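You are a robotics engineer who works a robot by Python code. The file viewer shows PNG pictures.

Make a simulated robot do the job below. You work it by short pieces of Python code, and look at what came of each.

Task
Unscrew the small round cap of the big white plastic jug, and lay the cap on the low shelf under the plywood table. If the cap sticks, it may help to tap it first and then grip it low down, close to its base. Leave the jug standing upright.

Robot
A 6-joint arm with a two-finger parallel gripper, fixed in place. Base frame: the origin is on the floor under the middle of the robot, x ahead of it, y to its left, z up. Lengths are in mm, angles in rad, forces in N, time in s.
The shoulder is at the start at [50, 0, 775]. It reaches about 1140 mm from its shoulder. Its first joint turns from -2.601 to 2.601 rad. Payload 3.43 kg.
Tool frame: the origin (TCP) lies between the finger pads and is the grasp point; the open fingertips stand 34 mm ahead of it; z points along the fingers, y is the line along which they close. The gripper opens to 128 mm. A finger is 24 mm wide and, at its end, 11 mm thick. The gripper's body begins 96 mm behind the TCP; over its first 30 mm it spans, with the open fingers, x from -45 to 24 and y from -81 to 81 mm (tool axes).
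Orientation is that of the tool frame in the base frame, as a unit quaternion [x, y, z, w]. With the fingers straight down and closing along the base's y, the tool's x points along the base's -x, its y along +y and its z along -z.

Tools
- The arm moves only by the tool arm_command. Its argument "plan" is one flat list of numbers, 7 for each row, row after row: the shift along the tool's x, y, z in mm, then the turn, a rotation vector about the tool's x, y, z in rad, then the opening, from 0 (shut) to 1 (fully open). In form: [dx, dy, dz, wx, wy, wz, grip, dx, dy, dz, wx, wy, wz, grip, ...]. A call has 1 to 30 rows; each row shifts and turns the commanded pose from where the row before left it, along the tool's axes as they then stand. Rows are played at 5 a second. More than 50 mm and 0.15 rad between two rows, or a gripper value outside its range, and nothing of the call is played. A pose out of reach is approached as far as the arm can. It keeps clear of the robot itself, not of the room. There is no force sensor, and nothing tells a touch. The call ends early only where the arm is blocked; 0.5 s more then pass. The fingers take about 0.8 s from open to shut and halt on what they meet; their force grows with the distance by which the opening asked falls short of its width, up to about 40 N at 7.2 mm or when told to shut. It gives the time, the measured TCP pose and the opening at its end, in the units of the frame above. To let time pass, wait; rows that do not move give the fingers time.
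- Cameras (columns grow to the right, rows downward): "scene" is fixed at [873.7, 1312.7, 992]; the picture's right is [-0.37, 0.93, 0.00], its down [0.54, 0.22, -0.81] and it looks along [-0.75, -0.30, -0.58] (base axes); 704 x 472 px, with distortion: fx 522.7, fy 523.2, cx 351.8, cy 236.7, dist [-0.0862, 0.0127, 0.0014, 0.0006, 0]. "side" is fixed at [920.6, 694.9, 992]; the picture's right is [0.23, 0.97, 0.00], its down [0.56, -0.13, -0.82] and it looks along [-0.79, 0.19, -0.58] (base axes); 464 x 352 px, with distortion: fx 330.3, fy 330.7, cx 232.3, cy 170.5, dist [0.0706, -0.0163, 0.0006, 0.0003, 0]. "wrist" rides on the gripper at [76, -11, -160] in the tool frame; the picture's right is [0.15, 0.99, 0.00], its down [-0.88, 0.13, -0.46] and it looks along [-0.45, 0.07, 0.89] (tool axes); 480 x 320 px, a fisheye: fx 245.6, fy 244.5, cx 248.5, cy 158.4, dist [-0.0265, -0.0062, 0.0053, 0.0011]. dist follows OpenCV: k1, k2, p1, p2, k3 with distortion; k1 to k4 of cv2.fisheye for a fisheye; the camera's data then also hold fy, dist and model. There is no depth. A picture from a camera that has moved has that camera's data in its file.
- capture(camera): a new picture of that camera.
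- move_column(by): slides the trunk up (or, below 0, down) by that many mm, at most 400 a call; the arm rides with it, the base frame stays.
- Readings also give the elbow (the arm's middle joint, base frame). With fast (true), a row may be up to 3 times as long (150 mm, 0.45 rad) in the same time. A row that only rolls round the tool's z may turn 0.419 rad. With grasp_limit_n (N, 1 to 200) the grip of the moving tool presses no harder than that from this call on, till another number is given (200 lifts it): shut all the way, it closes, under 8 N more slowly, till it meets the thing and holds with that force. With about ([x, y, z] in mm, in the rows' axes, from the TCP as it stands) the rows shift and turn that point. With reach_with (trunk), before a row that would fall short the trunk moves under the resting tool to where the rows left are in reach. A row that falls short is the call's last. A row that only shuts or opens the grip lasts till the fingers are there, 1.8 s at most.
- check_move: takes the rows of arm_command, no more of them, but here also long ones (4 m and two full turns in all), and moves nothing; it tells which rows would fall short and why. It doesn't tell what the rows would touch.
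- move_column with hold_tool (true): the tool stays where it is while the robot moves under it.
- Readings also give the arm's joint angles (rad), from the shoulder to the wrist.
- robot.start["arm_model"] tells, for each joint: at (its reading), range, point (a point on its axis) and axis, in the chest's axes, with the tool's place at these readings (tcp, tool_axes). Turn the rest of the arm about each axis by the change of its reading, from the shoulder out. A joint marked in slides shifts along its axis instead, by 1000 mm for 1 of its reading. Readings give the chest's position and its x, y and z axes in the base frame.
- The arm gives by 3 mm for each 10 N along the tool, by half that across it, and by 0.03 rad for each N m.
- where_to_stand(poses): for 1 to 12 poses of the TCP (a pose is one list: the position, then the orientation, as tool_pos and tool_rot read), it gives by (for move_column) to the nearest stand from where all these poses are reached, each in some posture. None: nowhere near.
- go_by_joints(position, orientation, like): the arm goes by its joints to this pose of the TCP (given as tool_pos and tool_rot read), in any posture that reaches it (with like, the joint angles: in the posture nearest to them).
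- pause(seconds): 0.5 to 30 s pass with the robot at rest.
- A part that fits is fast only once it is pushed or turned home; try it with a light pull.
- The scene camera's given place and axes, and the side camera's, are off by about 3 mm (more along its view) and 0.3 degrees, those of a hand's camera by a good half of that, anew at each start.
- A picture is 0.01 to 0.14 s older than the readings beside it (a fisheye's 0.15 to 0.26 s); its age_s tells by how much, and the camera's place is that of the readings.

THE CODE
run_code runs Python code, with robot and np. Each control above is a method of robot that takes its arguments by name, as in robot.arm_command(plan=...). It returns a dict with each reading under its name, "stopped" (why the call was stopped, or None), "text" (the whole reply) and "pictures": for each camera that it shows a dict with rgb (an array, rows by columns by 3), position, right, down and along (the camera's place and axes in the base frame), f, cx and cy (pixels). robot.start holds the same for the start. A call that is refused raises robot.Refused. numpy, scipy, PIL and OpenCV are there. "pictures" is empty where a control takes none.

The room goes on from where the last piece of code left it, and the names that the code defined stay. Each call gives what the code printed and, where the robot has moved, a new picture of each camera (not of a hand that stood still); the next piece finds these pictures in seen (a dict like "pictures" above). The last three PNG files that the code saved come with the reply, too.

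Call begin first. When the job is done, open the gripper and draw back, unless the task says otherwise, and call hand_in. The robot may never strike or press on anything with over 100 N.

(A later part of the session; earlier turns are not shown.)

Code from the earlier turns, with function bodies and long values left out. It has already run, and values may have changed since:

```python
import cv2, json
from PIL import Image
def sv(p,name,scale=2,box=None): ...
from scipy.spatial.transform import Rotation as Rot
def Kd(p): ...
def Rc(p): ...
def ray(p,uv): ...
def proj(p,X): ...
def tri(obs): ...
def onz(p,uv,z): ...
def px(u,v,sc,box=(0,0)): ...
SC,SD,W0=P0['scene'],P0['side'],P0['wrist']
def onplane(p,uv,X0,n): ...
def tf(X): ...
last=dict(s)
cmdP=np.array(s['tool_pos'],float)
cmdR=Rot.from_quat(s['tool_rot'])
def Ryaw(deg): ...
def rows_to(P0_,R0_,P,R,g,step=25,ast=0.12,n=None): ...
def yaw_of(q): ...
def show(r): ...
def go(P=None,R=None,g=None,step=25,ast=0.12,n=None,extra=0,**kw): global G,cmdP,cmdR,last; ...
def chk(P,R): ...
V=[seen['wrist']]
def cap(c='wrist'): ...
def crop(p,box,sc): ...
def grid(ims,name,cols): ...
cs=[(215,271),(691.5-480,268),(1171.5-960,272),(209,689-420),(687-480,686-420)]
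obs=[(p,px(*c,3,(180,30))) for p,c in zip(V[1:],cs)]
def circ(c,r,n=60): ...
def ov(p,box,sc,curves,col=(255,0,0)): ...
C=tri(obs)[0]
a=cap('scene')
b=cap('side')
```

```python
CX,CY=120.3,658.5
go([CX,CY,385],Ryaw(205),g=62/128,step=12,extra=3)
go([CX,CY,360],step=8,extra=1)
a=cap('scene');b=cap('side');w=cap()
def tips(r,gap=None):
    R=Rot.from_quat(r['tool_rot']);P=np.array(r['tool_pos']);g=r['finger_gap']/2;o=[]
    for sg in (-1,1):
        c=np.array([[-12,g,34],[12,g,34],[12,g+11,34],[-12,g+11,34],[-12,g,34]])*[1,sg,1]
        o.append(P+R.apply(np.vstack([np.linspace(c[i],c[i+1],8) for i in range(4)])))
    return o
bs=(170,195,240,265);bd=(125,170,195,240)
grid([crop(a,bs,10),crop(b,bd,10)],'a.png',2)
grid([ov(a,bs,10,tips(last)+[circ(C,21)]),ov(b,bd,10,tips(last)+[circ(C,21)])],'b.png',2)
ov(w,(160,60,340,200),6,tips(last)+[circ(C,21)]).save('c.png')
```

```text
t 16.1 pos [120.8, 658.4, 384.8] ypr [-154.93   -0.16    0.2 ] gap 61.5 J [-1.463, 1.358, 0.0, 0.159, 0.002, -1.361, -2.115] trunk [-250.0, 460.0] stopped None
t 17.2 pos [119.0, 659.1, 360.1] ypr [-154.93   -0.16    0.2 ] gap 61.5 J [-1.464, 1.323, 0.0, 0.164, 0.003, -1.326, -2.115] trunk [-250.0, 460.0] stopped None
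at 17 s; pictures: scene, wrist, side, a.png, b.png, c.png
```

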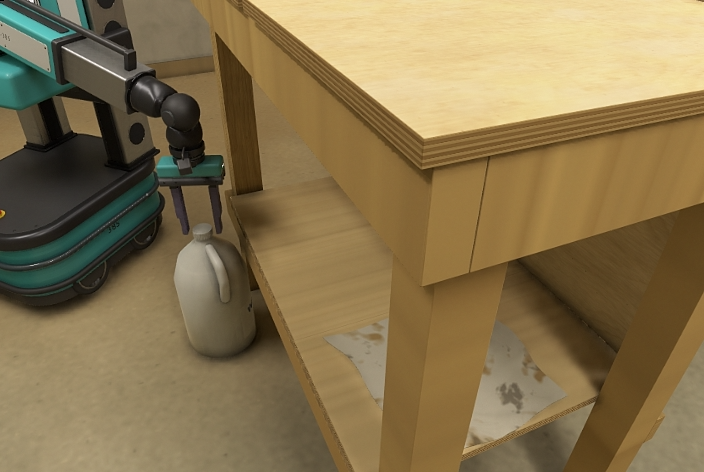

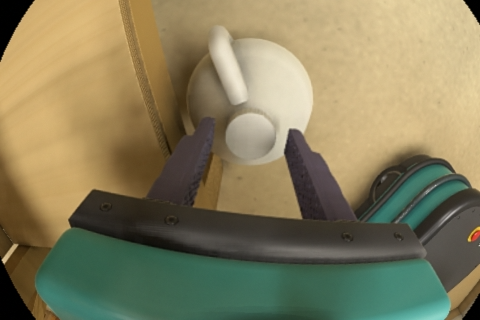

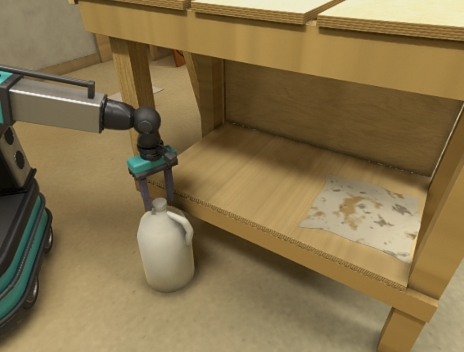

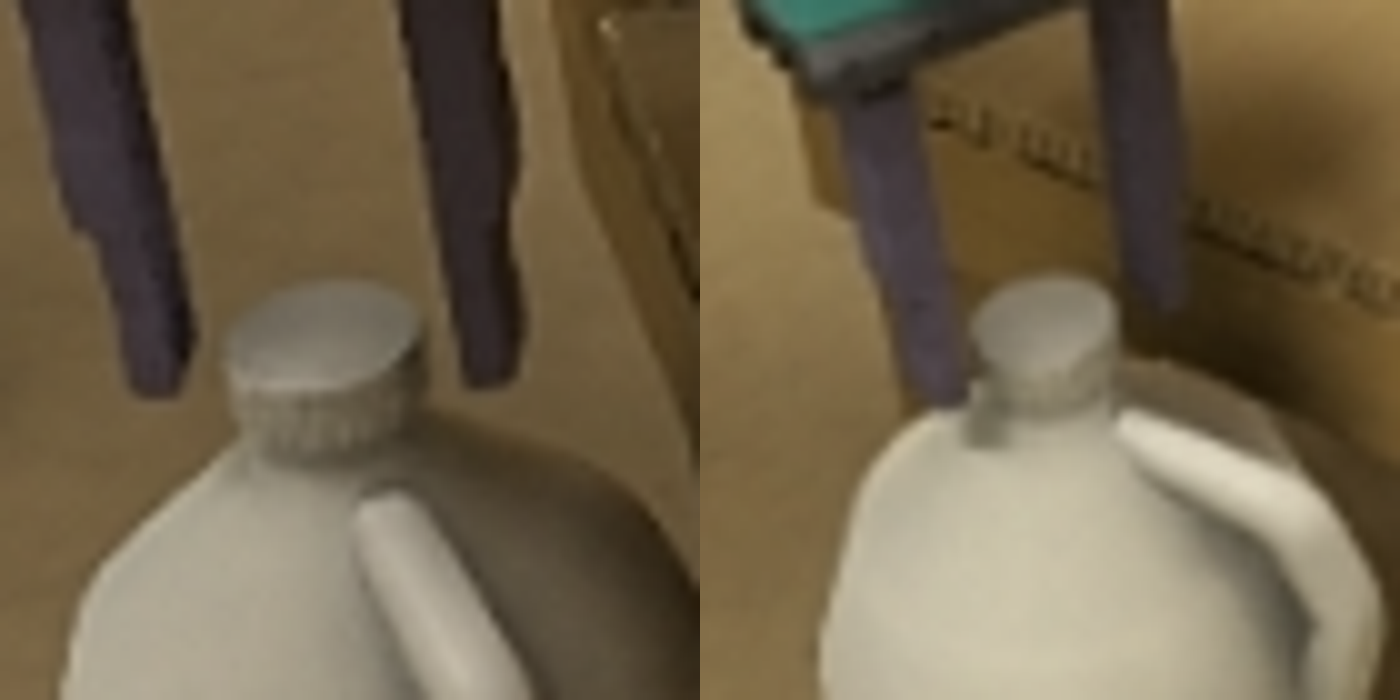

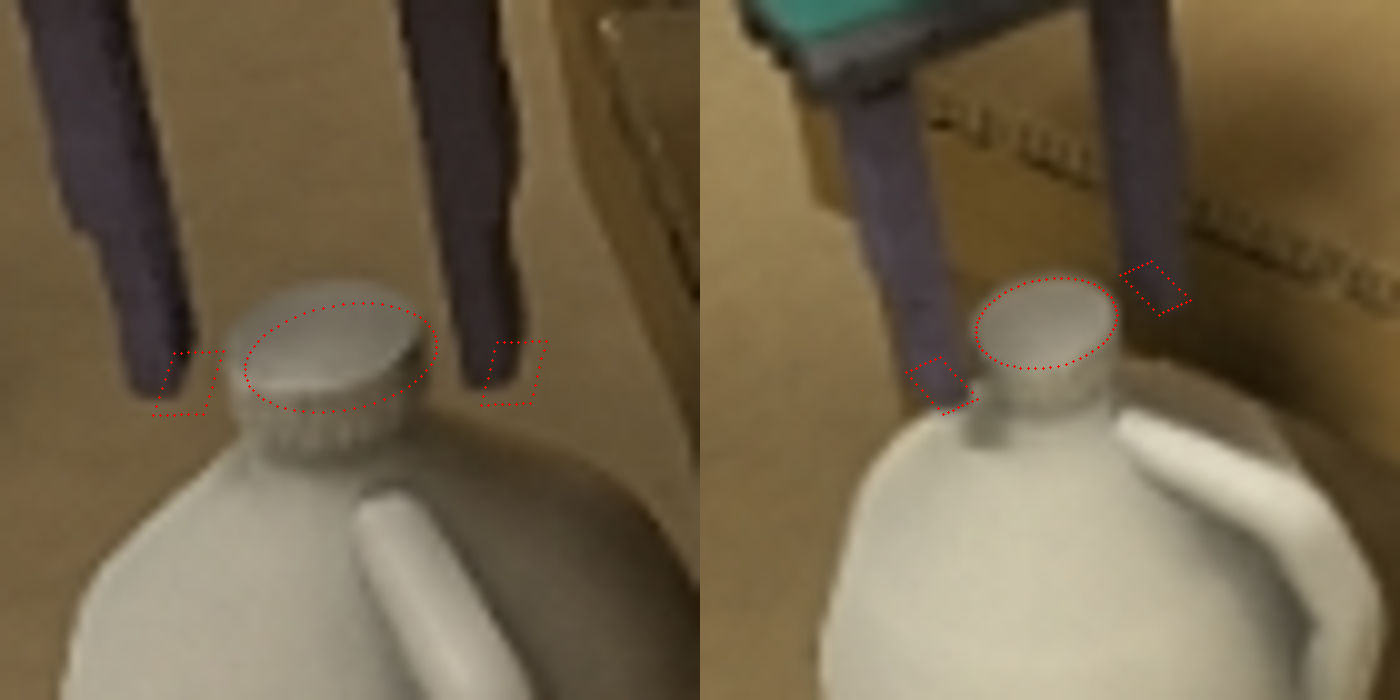

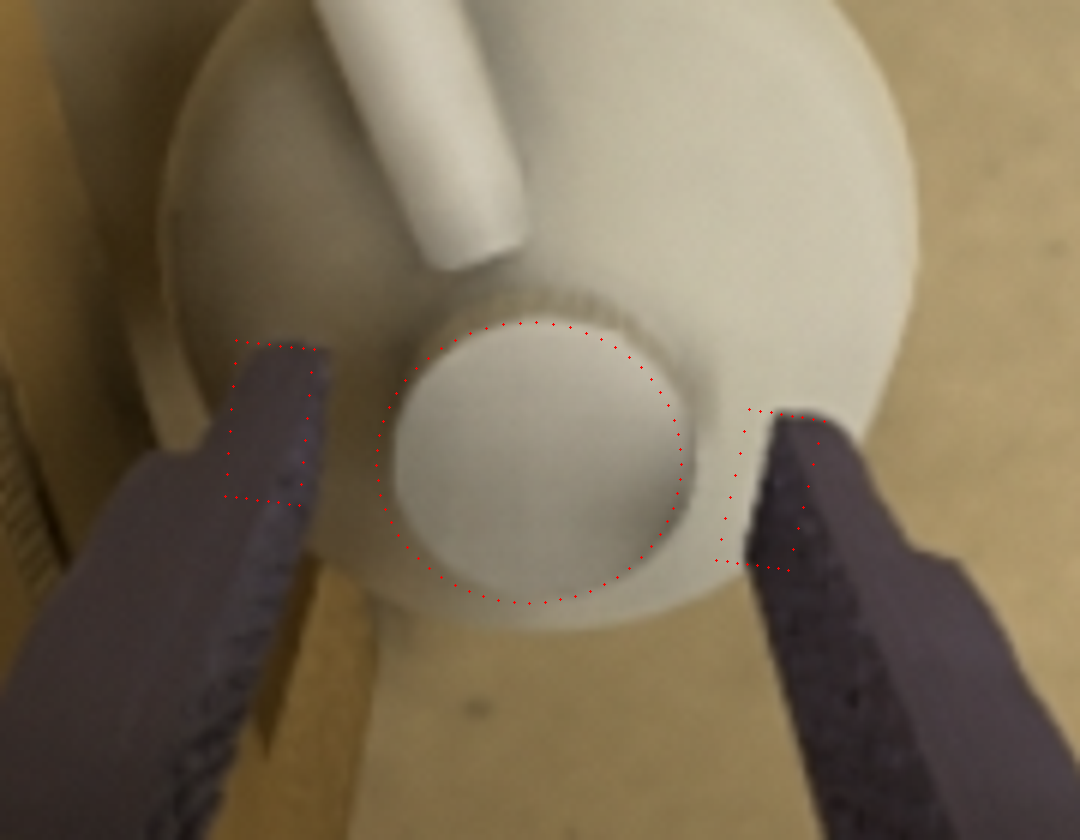

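```python
go([CX,CY,392],step=12)
go(R=Ryaw(-72),ast=0.15,g=0,extra=1)
go([CX,CY,375],step=8,extra=1)
for z in (371,369,367,365,363.5):
    r=go([CX,CY,z],extra=1); print('   cmd',z,'diff',round(r['tool_pos'][2]-z,1))
a=cap('scene');b=cap('side')
grid([crop(a,bs,10),crop(b,bd,10)],'a.png',2)
go([CX,CY,385],step=12,extra=1)
```

```text
t 18.2 pos [120.6, 658.8, 391.9] ypr [-154.93   -0.16    0.2 ] gap 61.5 J [-1.463, 1.368, 0.0, 0.157, 0.002, -1.37, -2.117] trunk [-250.0, 460.0] stopped None
t 19.9 pos [119.0, 658.0, 391.6] ypr [-103.07   -0.03    0.41] gap 0.3 J [-1.47, 1.367, 0.0, 0.155, -0.007, -1.367, -3.016] trunk [-250.0, 460.0] stopped None
t 20.9 pos [117.6, 658.0, 376.5] ypr [-103.07    0.04    0.32] gap 0.3 J [-1.47, 1.342, 0.0, 0.159, -0.005, -1.342, -3.014] trunk [-250.0, 460.0] stopped None
t 21.5 pos [117.2, 658.5, 371.5] ypr [-103.07    0.04    0.32] gap 0.3 J [-1.47, 1.337, 0.0, 0.161, -0.005, -1.339, -3.014] trunk [-250.0, 460.0] stopped None
   cmd 371 diff 0.5
t 22.0 pos [118.6, 658.6, 369.7] ypr [-103.07   -0.05    0.25] gap 0.3 J [-1.47, 1.333, 0.0, 0.161, -0.005, -1.335, -3.012] trunk [-250.0, 460.0] stopped None
   cmd 369 diff 0.7
t 22.5 pos [118.6, 658.7, 369.5] ypr [-103.16    0.2     0.3 ] gap 0.3 J [-1.47, 1.333, 0.0, 0.161, -0.005, -1.333, -3.012] trunk [-250.0, 460.0] stopped None
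   cmd 367 diff 2.5
t 23.0 pos [118.9, 658.9, 369.5] ypr [-103.16    0.2     0.3 ] gap 0.3 J [-1.468, 1.333, 0.0, 0.161, -0.005, -1.335, -3.014] trunk [-250.0, 460.0] stopped None
   cmd 365 diff 4.5
t 23.5 pos [118.8, 658.9, 369.4] ypr [-103.16    0.2     0.3 ] gap 0.3 J [-1.468, 1.333, 0.0, 0.162, -0.005, -1.333, -3.014] trunk [-250.0, 460.0] stopped None
   cmd 363.5 diff 5.9
t 24.3 pos [119.0, 657.9, 385.4] ypr [-103.16    0.2     0.3 ] gap 0.3 J [-1.468, 1.358, 0.0, 0.157, -0.005, -1.358, -3.014] trunk [-250.0, 460.0] stopped None
at 24 s; pictures: scene, wrist, side, a.png
```

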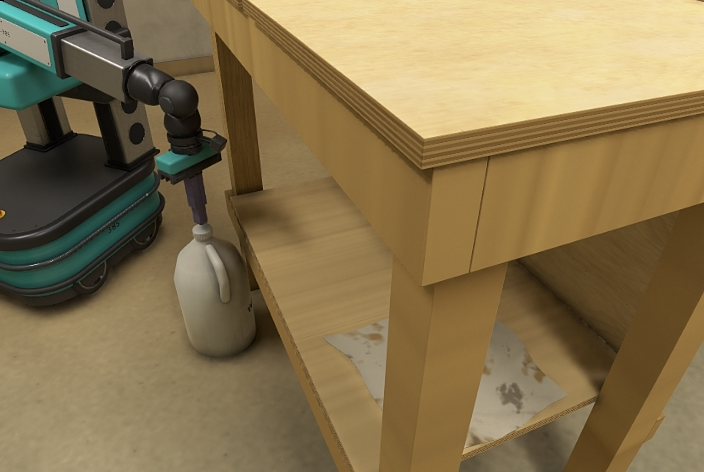

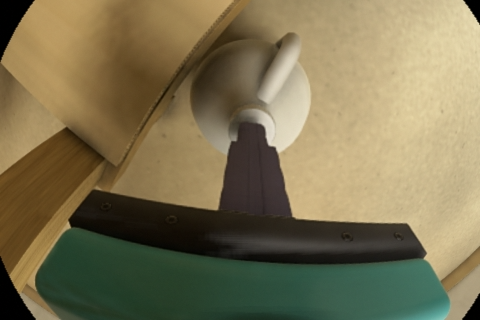

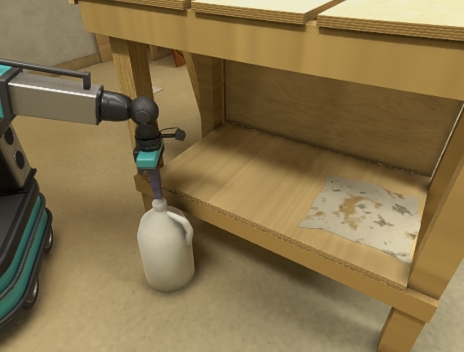

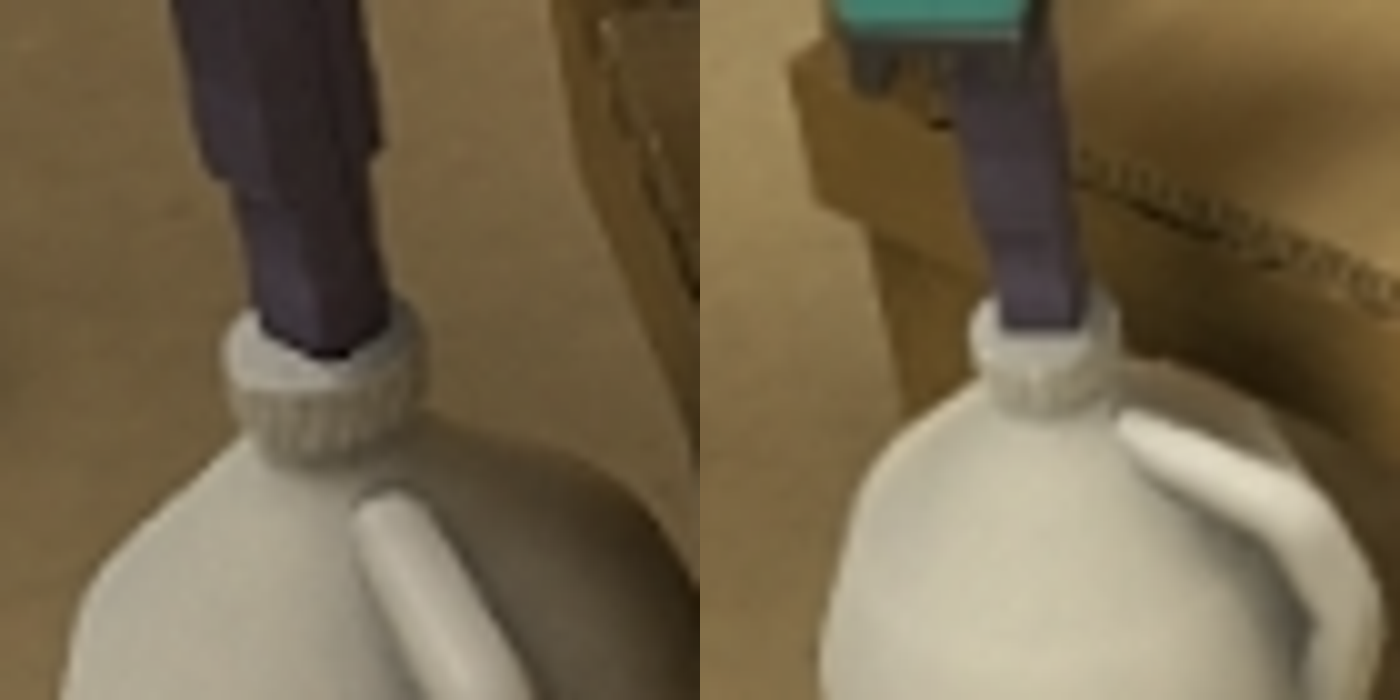

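```python
def resync():
    global cmdP,cmdR
    cmdP=np.array(last['tool_pos'],float);cmdR=Rot.from_quat(last['tool_rot'])
resync()
go([CX,CY,400],Ryaw(200),g=62/128,ast=0.15)
for y in (110,20,-70):
    r=go([CX,CY,400],Ryaw(y),ast=0.15)
r=go(extra=1);print(r['text'])
```

```text
t 26.1 pos [119.1, 659.2, 400.4] ypr [-160.19    0.05    0.36] gap 62.4 J [-1.466, 1.381, 0.0, 0.155, -0.003, -1.384, -2.021] trunk [-250.0, 460.0] stopped None
t 28.7 pos [119.4, 659.2, 400.2] ypr [109.95   0.07   0.09] gap 62.4 J [-1.464, 1.379, 0.0, 0.155, 0.0, -1.382, -0.454] trunk [-250.0, 460.0] stopped None
t 31.2 pos [118.9, 659.4, 399.9] ypr [19.81 -0.07 -0.25] gap 62.4 J [-1.466, 1.379, 0.0, 0.157, -0.002, -1.384, 1.121] trunk [-250.0, 460.0] stopped None
t 33.9 pos [120.1, 659.4, 400.6] ypr [-70.3   -0.13  -0.19] gap 62.4 J [-1.464, 1.381, 0.0, 0.155, 0.0, -1.382, 2.691] trunk [-250.0, 460.0] stopped None
t 34.4 pos [119.7, 659.9, 400.7] ypr [-70.21  -0.2   -0.28] gap 62.4 J [-1.464, 1.379, 0.0, 0.155, 0.0, -1.382, 2.688] trunk [-250.0, 460.0] stopped None
t: 34.4
tool_pos: [119.7, 659.9, 400.7]
tool_rot: [0.575, 0.818, -0.003, 0.0]
finger_gap: 62.4
joint angles: [-1.464, 1.379, 0.0, 0.155, 0.0, -1.382, 2.688]
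elbow: [110.7, 563.6, 666.0]
joints allow a turn about the tool's z of: [0.175, -5.585]
trunk travel left (down, up): [-250.0, 460.0]
chest position: [0.5, -0.0, 773.2]
chest axes: [[1.0, 0.0, 0.0002], [0.0, 1.0, -0.0001], [-0.0002, 0.0001, 1.0]]
at 34 s; pictures: scene, wrist, side
```

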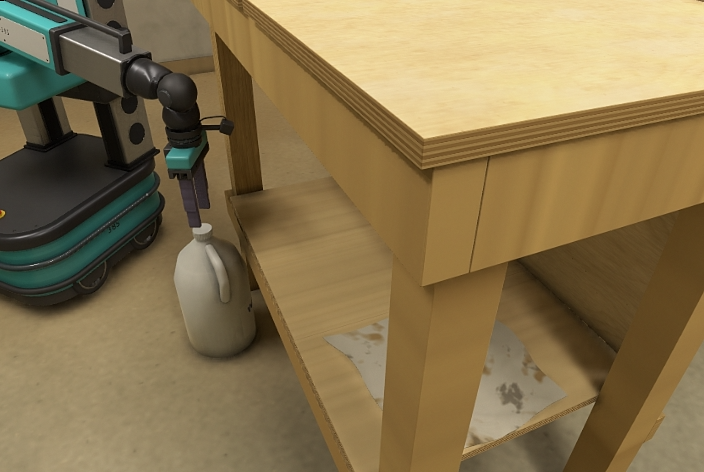

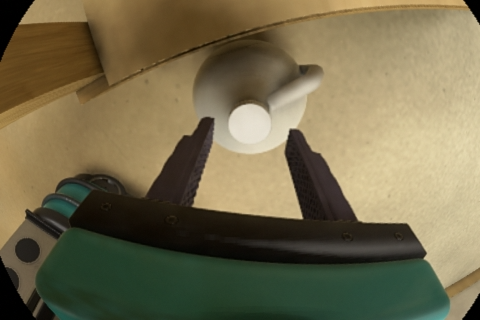

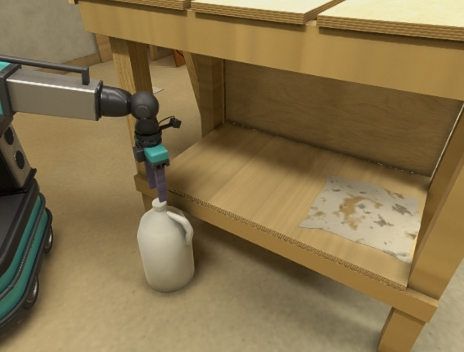

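```python
cmdP=cmdP+np.array([-0.7,0.8,0.2])
go([CX,CY,370],step=12)
go([CX,CY,354],step=6,extra=1)
w0=cap();a0=cap('scene');b0=cap('side')
go(g=0,grasp_limit_n=200,extra=1)
w=cap();a=cap('scene');b=cap('side')
grid([crop(w0,(170,30,350,190),4),crop(w,(170,30,350,190),4)],'b.png',2)
grid([crop(a,bs,10),crop(b,bd,10)],'a.png',2)
```

```text
t 35.4 pos [120.6, 659.2, 368.2] ypr [-70.21  -0.2   -0.28] gap 62.4 J [-1.463, 1.335, 0.0, 0.162, 0.0, -1.337, 2.686] trunk [-250.0, 460.0] stopped None
t 36.3 pos [120.3, 658.6, 353.1] ypr [-70.21  -0.2   -0.28] gap 62.4 J [-1.464, 1.312, 0.0, 0.166, 0.0, -1.316, 2.686] trunk [-250.0, 460.0] stopped None
t 37.7 pos [121.4, 657.6, 354.2] ypr [-70.21  -0.07  -0.09] gap 41.7 J [-1.464, 1.312, 0.0, 0.164, 0.0, -1.314, 2.686] trunk [-250.0, 460.0] stopped None
at 38 s; pictures: scene, wrist, side, b.png, a.png
```

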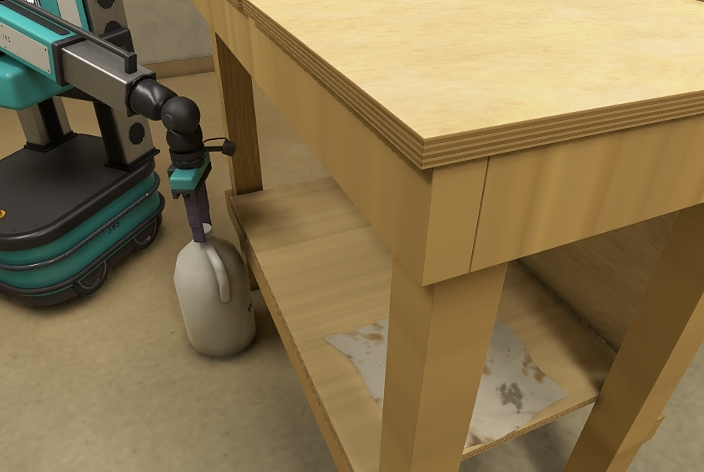

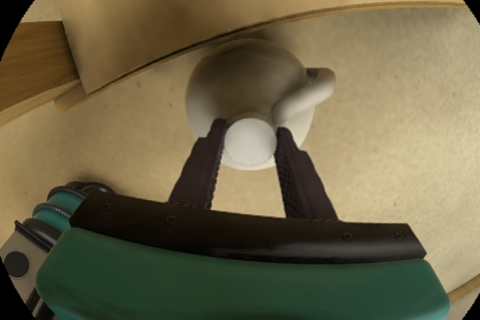

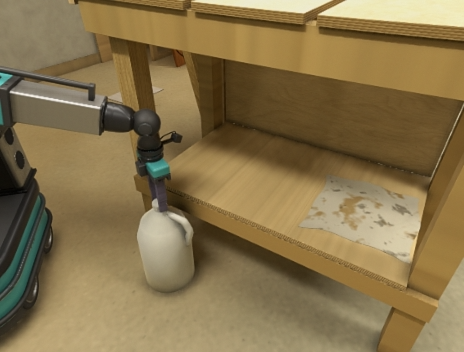

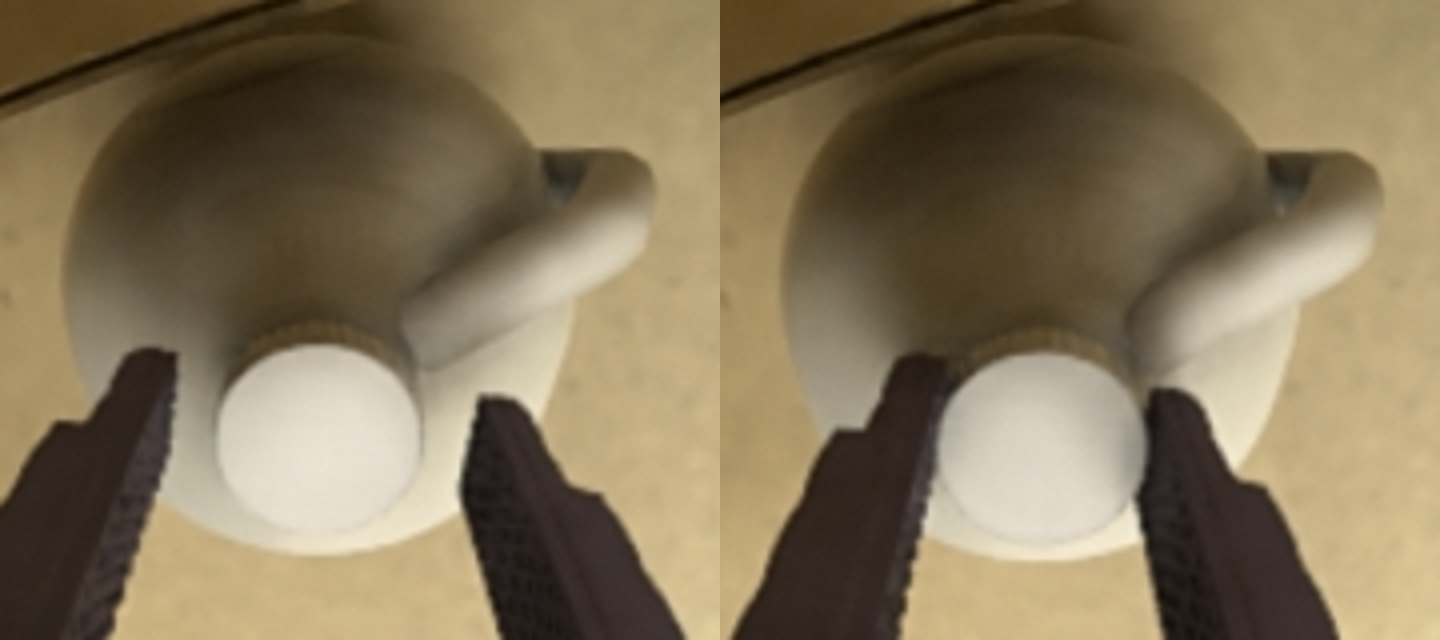

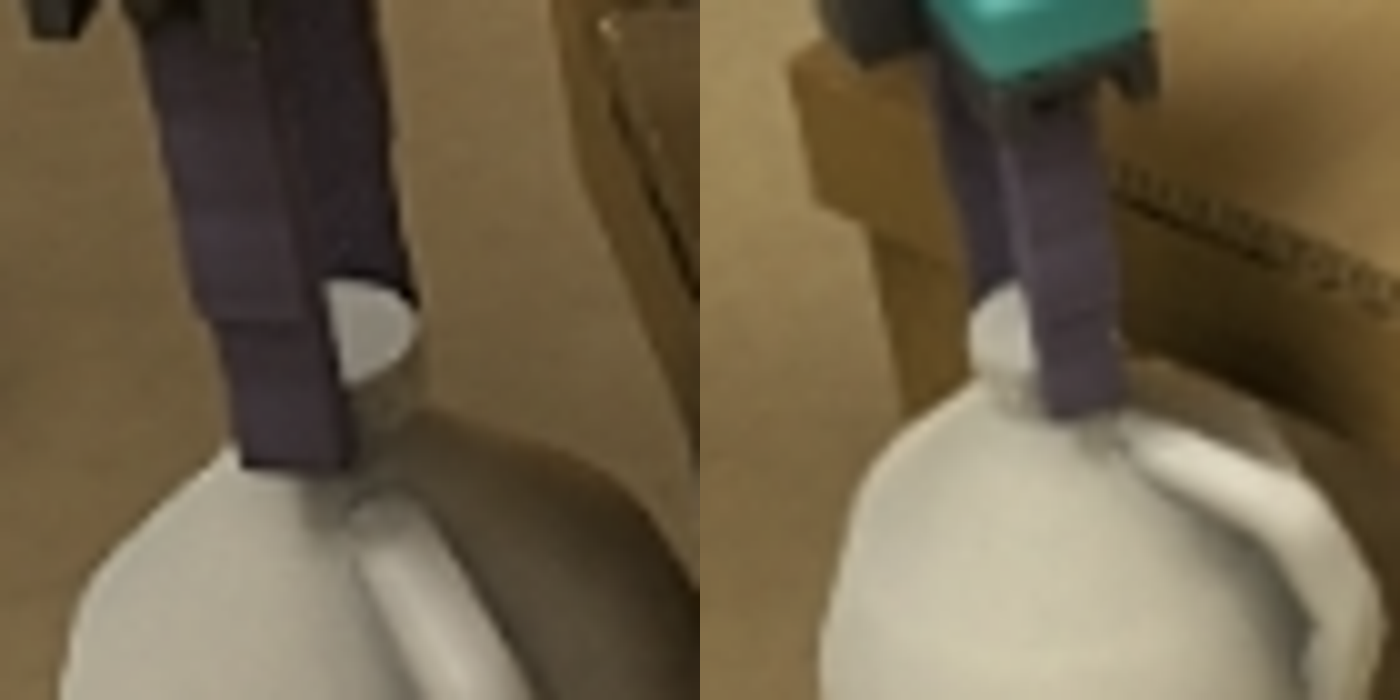

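```python
Y=-70
go(R=Ryaw(-58),ast=0.04,extra=1);Y=-58
w1=cap();a1=cap('scene');b1=cap('side')
bj=(165,205,265,365)
grid([crop(SC,bj,5),crop(a,bj,5),crop(a1,bj,5)],'a.png',3)
grid([crop(w,(170,30,350,190),4),crop(w1,(170,30,350,190),4)],'b.png',2)
```

```text
t 39.2 pos [121.5, 657.8, 354.0] ypr [-58.25  -0.26   0.01] gap 41.7 J [-1.464, 1.312, 0.0, 0.166, -0.002, -1.314, 2.482] trunk [-250.0, 460.0] stopped None
at 39 s; pictures: scene, wrist, side, a.png, b.png
```

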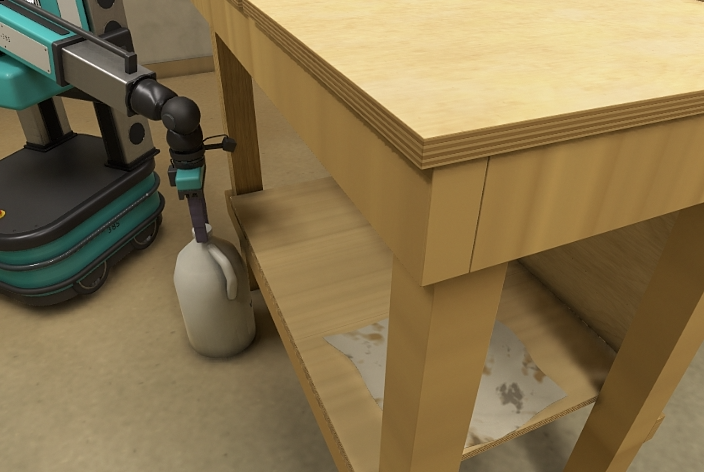

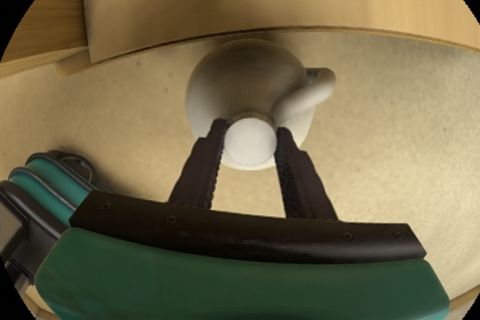

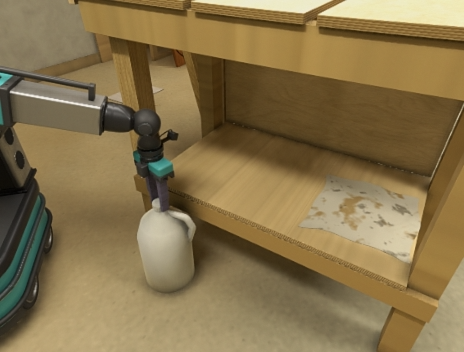

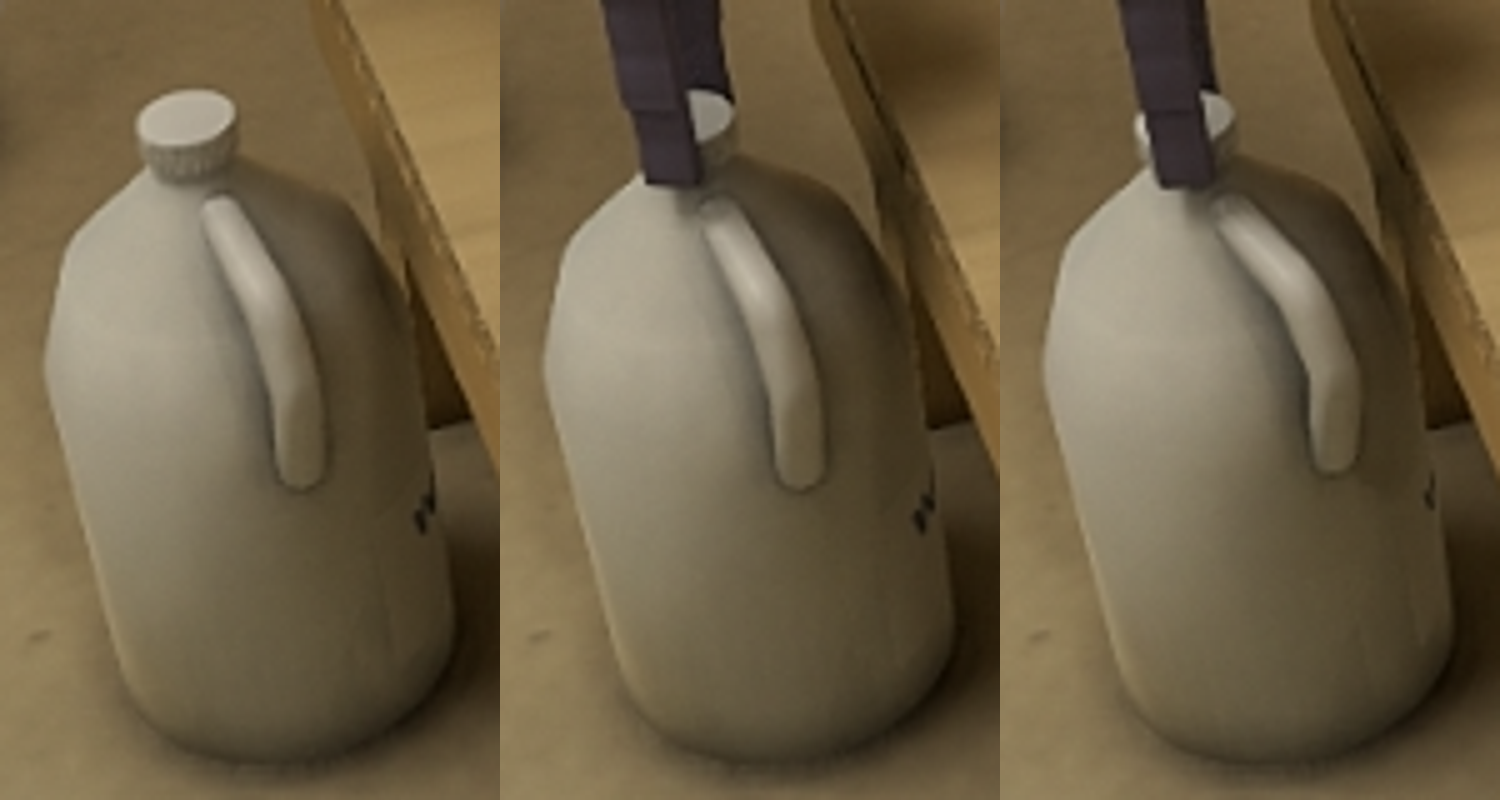

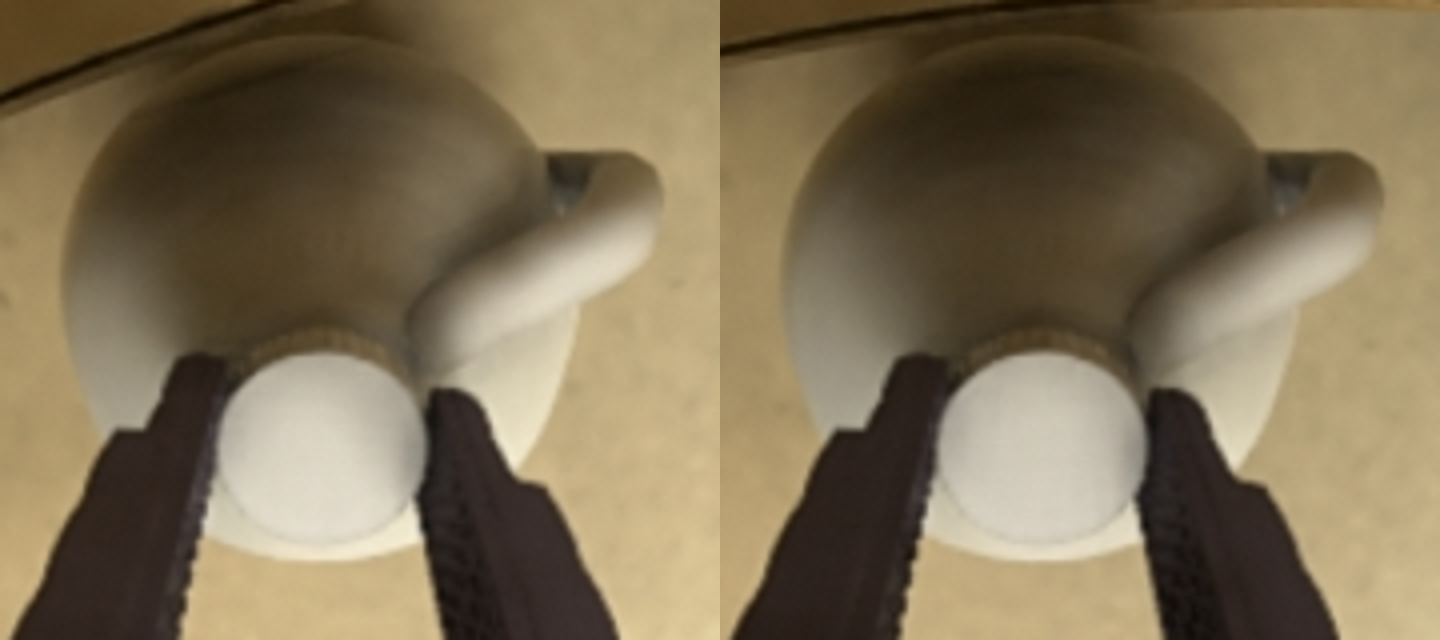

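```python
go(R=Ryaw(-70),ast=0.04,extra=1);Y=-70
go(g=62/128,extra=2)
w2=cap()
go([CX,CY,380],step=10)
go(g=0,extra=1)
go([CX,CY,378],extra=1)
plan=[]
for i in range(3):
    plan+=[0,0,6.5,0,0,0,0]*2+[0,0,0,0,0,0,0]+[0,0,-13,0,0,0,0]+[0,0,0,0,0,0,0]
r=robot.arm_command(plan=plan);last=r;show(r)
go([CX,CY,385],g=62/128,extra=3)
w1=cap();a1=cap('scene')
grid([crop(SC,bj,5),crop(a1,bj,5)],'a.png',2)
grid([crop(w0,(170,30,350,190),4),crop(w2,(170,30,350,190),4)],'b.png',2)
```

```text
t 40.7 pos [121.2, 657.9, 354.1] ypr [-69.8   -0.32  -0.06] gap 41.7 J [-1.464, 1.312, 0.0, 0.166, -0.002, -1.314, 2.683] trunk [-250.0, 460.0] stopped None
t 41.9 pos [121.1, 657.9, 353.9] ypr [-69.8   -0.32  -0.06] gap 61.9 J [-1.464, 1.312, 0.0, 0.166, -0.002, -1.314, 2.684] trunk [-250.0, 460.0] stopped None
t 42.9 pos [120.2, 658.5, 380.5] ypr [-69.8   -0.32  -0.06] gap 61.9 J [-1.464, 1.351, 0.0, 0.159, -0.002, -1.353, 2.684] trunk [-250.0, 460.0] stopped None
t 44.3 pos [120.5, 658.9, 380.5] ypr [-69.8   -0.25   0.04] gap 0.0 J [-1.464, 1.351, 0.0, 0.159, -0.002, -1.353, 2.684] trunk [-250.0, 460.0] stopped None
t 44.9 pos [120.3, 659.2, 379.0] ypr [-69.8   -0.25   0.04] gap 0.0 J [-1.464, 1.347, 0.0, 0.159, -0.002, -1.351, 2.684] trunk [-250.0, 460.0] stopped None
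t 48.2 pos [121.7, 658.2, 379.8] ypr [-69.8   -0.25   0.04] gap 0.0 J [-1.464, 1.347, 0.0, 0.159, -0.002, -1.351, 2.683] trunk [-250.0, 460.0] stopped None
t 49.2 pos [121.3, 659.1, 386.1] ypr [-69.8   -0.25   0.04] gap 62.2 J [-1.464, 1.358, 0.0, 0.157, -0.003, -1.361, 2.684] trunk [-250.0, 460.0] stopped None
at 49 s; pictures: scene, wrist, side, a.png, b.png
```

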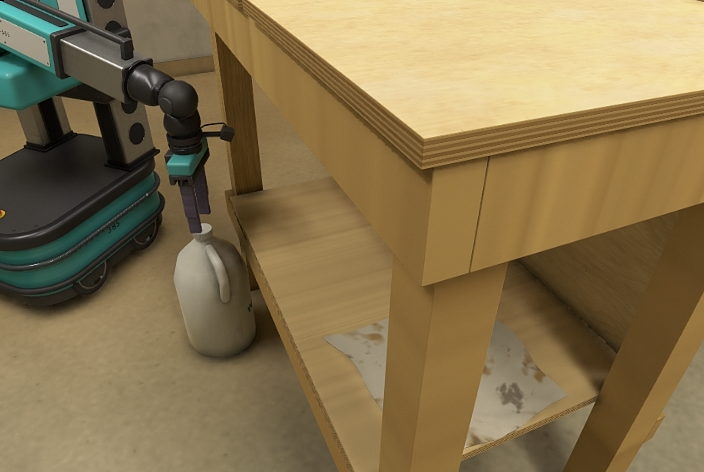

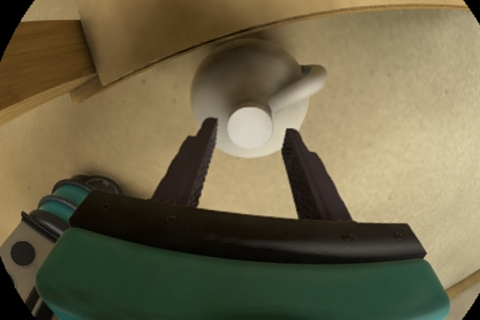

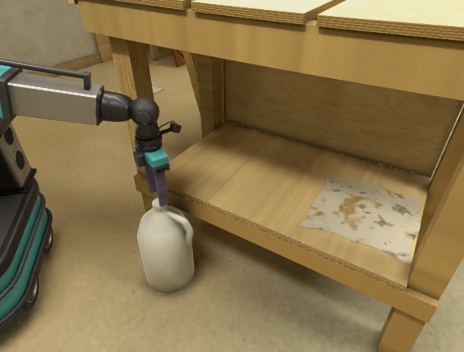

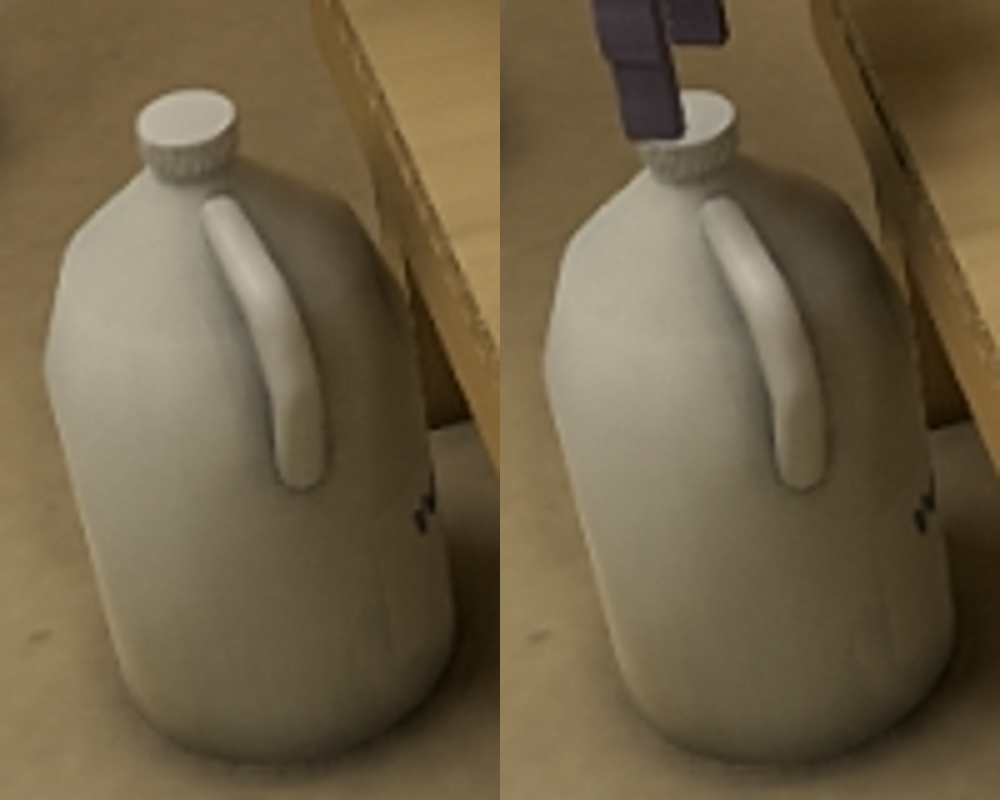

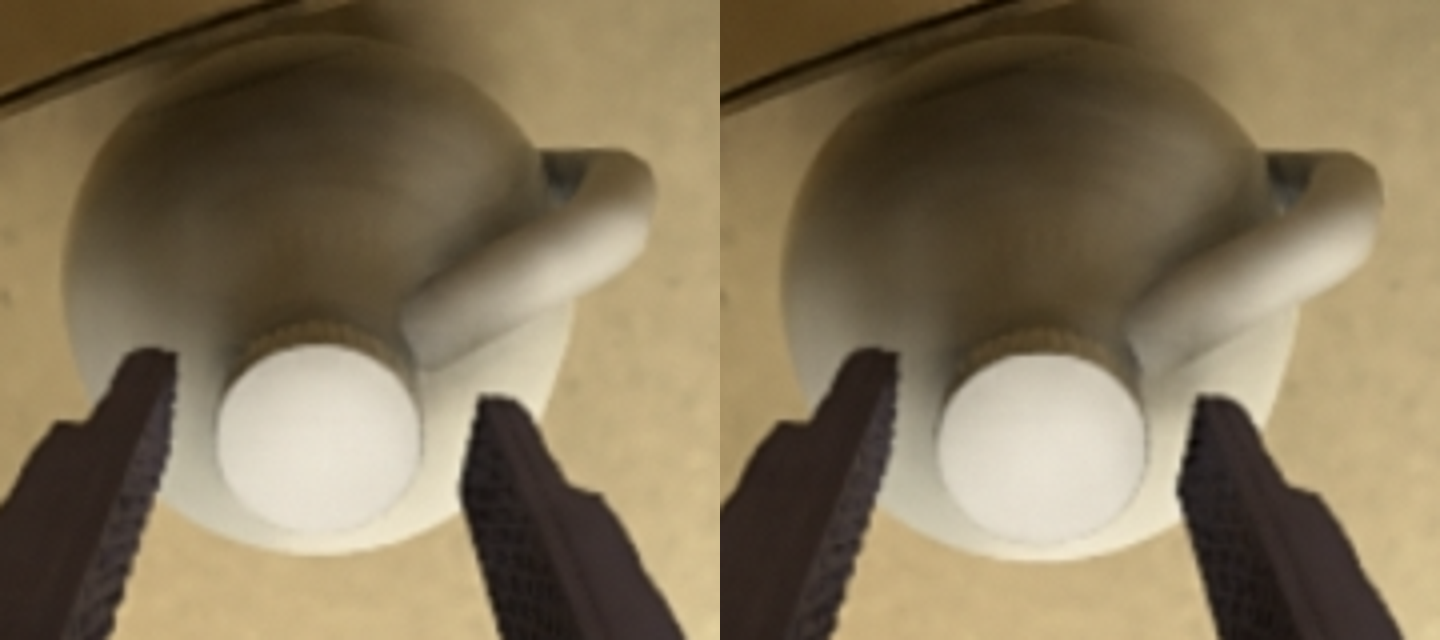

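```python
cmdP=cmdP+np.array([0.4,0.0,0.3])
go([CX,CY,366],step=10)
go([CX,CY,354.5],step=5,extra=1)
go(g=0,extra=1)
go([CX,CY,348.5],step=2,extra=1)
w=cap();a=cap('scene')
go(R=Ryaw(-58),ast=0.04,extra=1);Y=-58
w1=cap();a1=cap('scene')
grid([crop(SC,bj,5),crop(a,bj,5),crop(a1,bj,5)],'a.png',3)
grid([crop(w,(170,30,350,190),4),crop(w1,(170,30,350,190),4)],'b.png',2)
```

```text
t 50.0 pos [119.9, 657.4, 364.7] ypr [-69.8   -0.25   0.04] gap 62.2 J [-1.464, 1.33, 0.0, 0.162, -0.003, -1.332, 2.684] trunk [-250.0, 460.0] stopped None
t 50.9 pos [121.4, 658.2, 353.8] ypr [-69.8   -0.25   0.04] gap 62.2 J [-1.466, 1.312, 0.0, 0.166, -0.003, -1.316, 2.684] trunk [-250.0, 460.0] stopped None
t 52.5 pos [121.3, 658.2, 353.8] ypr [-69.8   -0.25   0.04] gap 41.7 J [-1.466, 1.312, 0.0, 0.166, -0.003, -1.316, 2.684] trunk [-250.0, 460.0] stopped None
t 53.4 pos [121.2, 658.2, 353.7] ypr [-69.8   -0.25   0.04] gap 41.7 J [-1.466, 1.312, 0.0, 0.166, -0.003, -1.316, 2.686] trunk [-250.0, 460.0] stopped None
t 54.9 pos [120.3, 659.5, 354.7] ypr [-59.08  -0.2    0.11] gap 41.7 J [-1.466, 1.312, 0.0, 0.166, -0.003, -1.314, 2.498] trunk [-250.0, 460.0] stopped None
at 55 s; pictures: scene, wrist, side, a.png, b.png
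```

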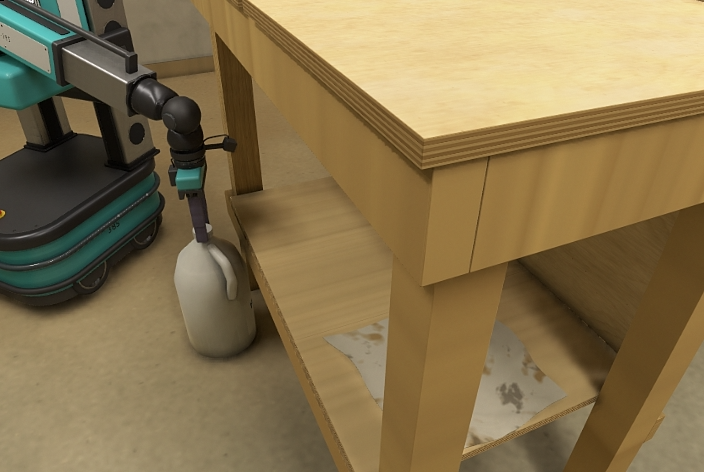

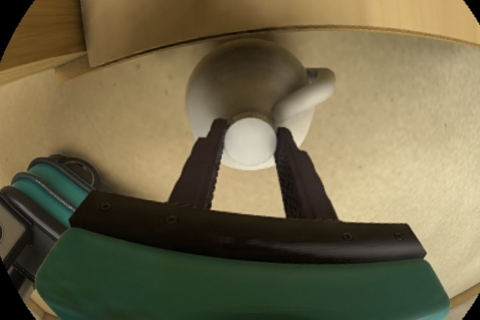

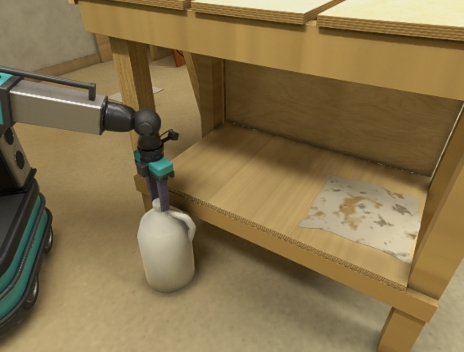

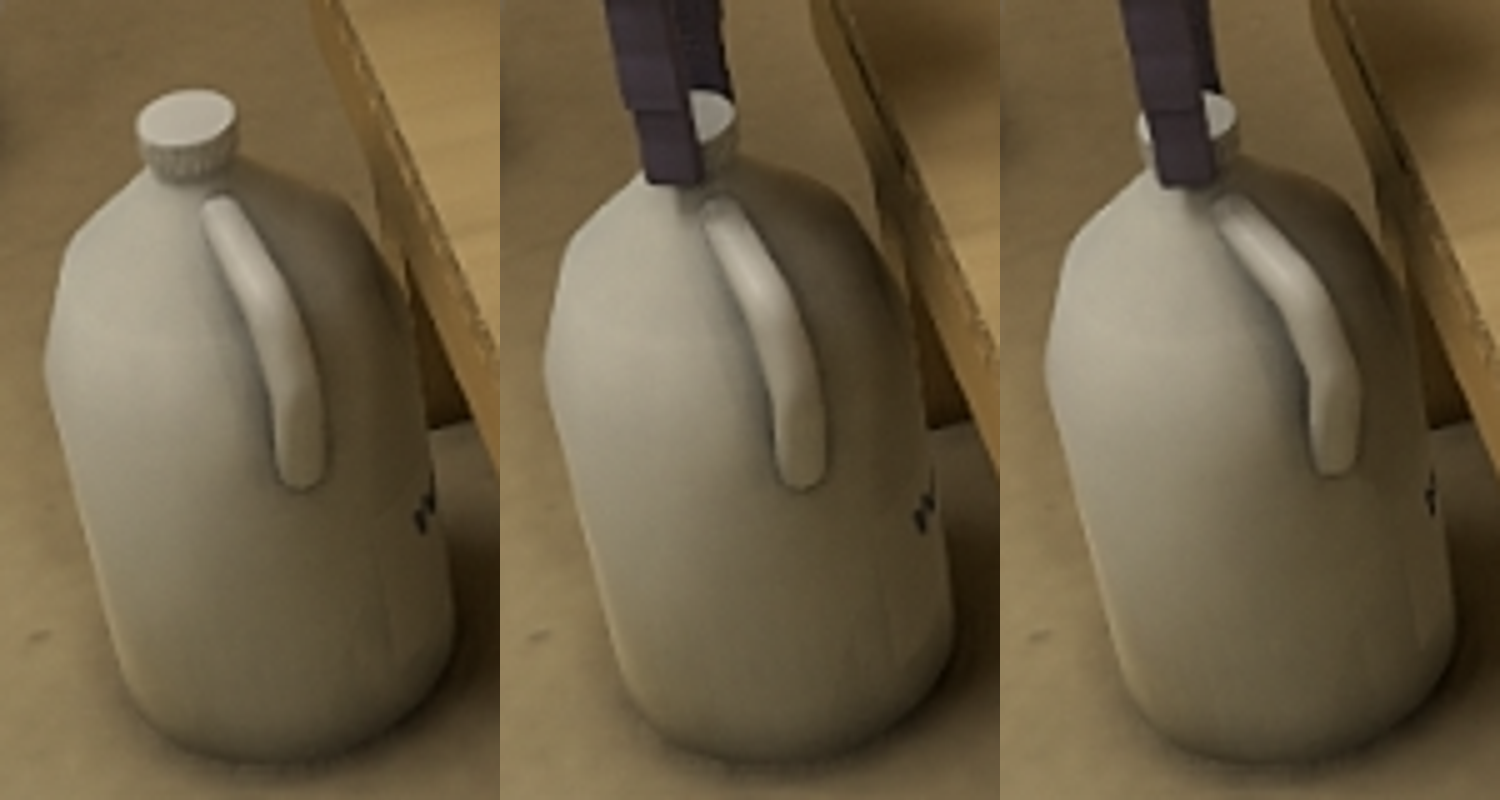

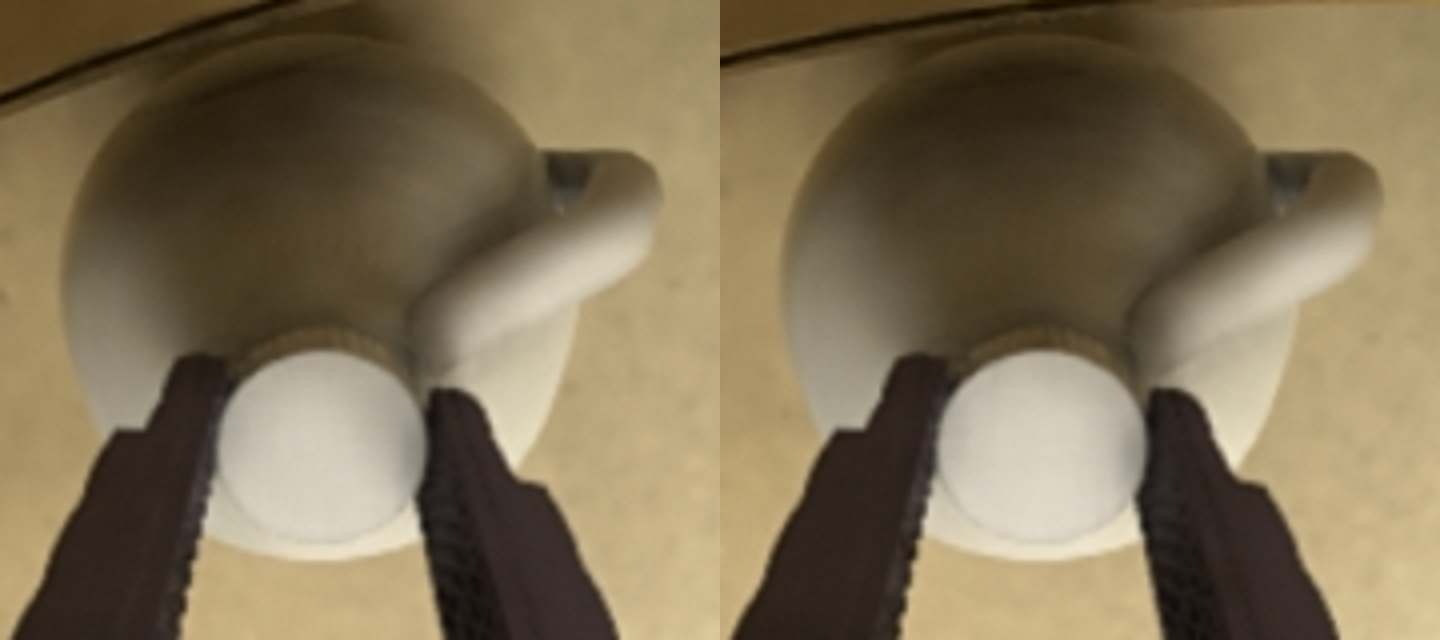

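```python
go([CX,CY,354],step=3)
go(R=Ryaw(-74),ast=0.05,extra=1);Y=-74
go([CX,CY,342.5],step=2.5,extra=1)
w=cap();a=cap('scene')
for y in (-70,-66,-62):
    go(R=Ryaw(y),ast=0.035,extra=1);Y=y
w1=cap();a1=cap('scene')
grid([crop(SC,bj,5),crop(a,bj,5),crop(a1,bj,5)],'a.png',3)
grid([crop(w,(170,30,350,190),4),crop(w1,(170,30,350,190),4)],'b.png',2)
```

```text
t 55.6 pos [120.1, 659.1, 354.8] ypr [-58.15  -0.2    0.11] gap 41.7 J [-1.466, 1.314, 0.0, 0.166, -0.003, -1.314, 2.48] trunk [-250.0, 460.0] stopped None
t 57.2 pos [120.4, 658.6, 354.4] ypr [-73.99  -0.09   0.07] gap 41.7 J [-1.466, 1.314, 0.0, 0.166, -0.003, -1.316, 2.758] trunk [-250.0, 460.0] stopped None
t 58.4 pos [120.5, 658.5, 354.3] ypr [-73.99   0.     0.  ] gap 41.7 J [-1.466, 1.311, 0.0, 0.166, -0.003, -1.314, 2.758] trunk [-250.0, 460.0] stopped None
t 59.3 pos [120.5, 658.5, 354.3] ypr [-71.45  -0.09   0.07] gap 41.7 J [-1.466, 1.312, 0.0, 0.166, -0.002, -1.314, 2.712] trunk [-250.0, 460.0] stopped None
t 59.9 pos [120.5, 658.4, 354.3] ypr [-67.41  -0.1    0.06] gap 41.7 J [-1.466, 1.312, 0.0, 0.166, -0.002, -1.312, 2.642] trunk [-250.0, 460.0] stopped None
t 60.6 pos [120.5, 658.4, 354.4] ypr [-63.18   0.06   0.1 ] gap 41.7 J [-1.466, 1.312, 0.0, 0.166, -0.002, -1.312, 2.567] trunk [-250.0, 460.0] stopped None
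at 61 s; pictures: scene, wrist, side, a.png, b.png
```

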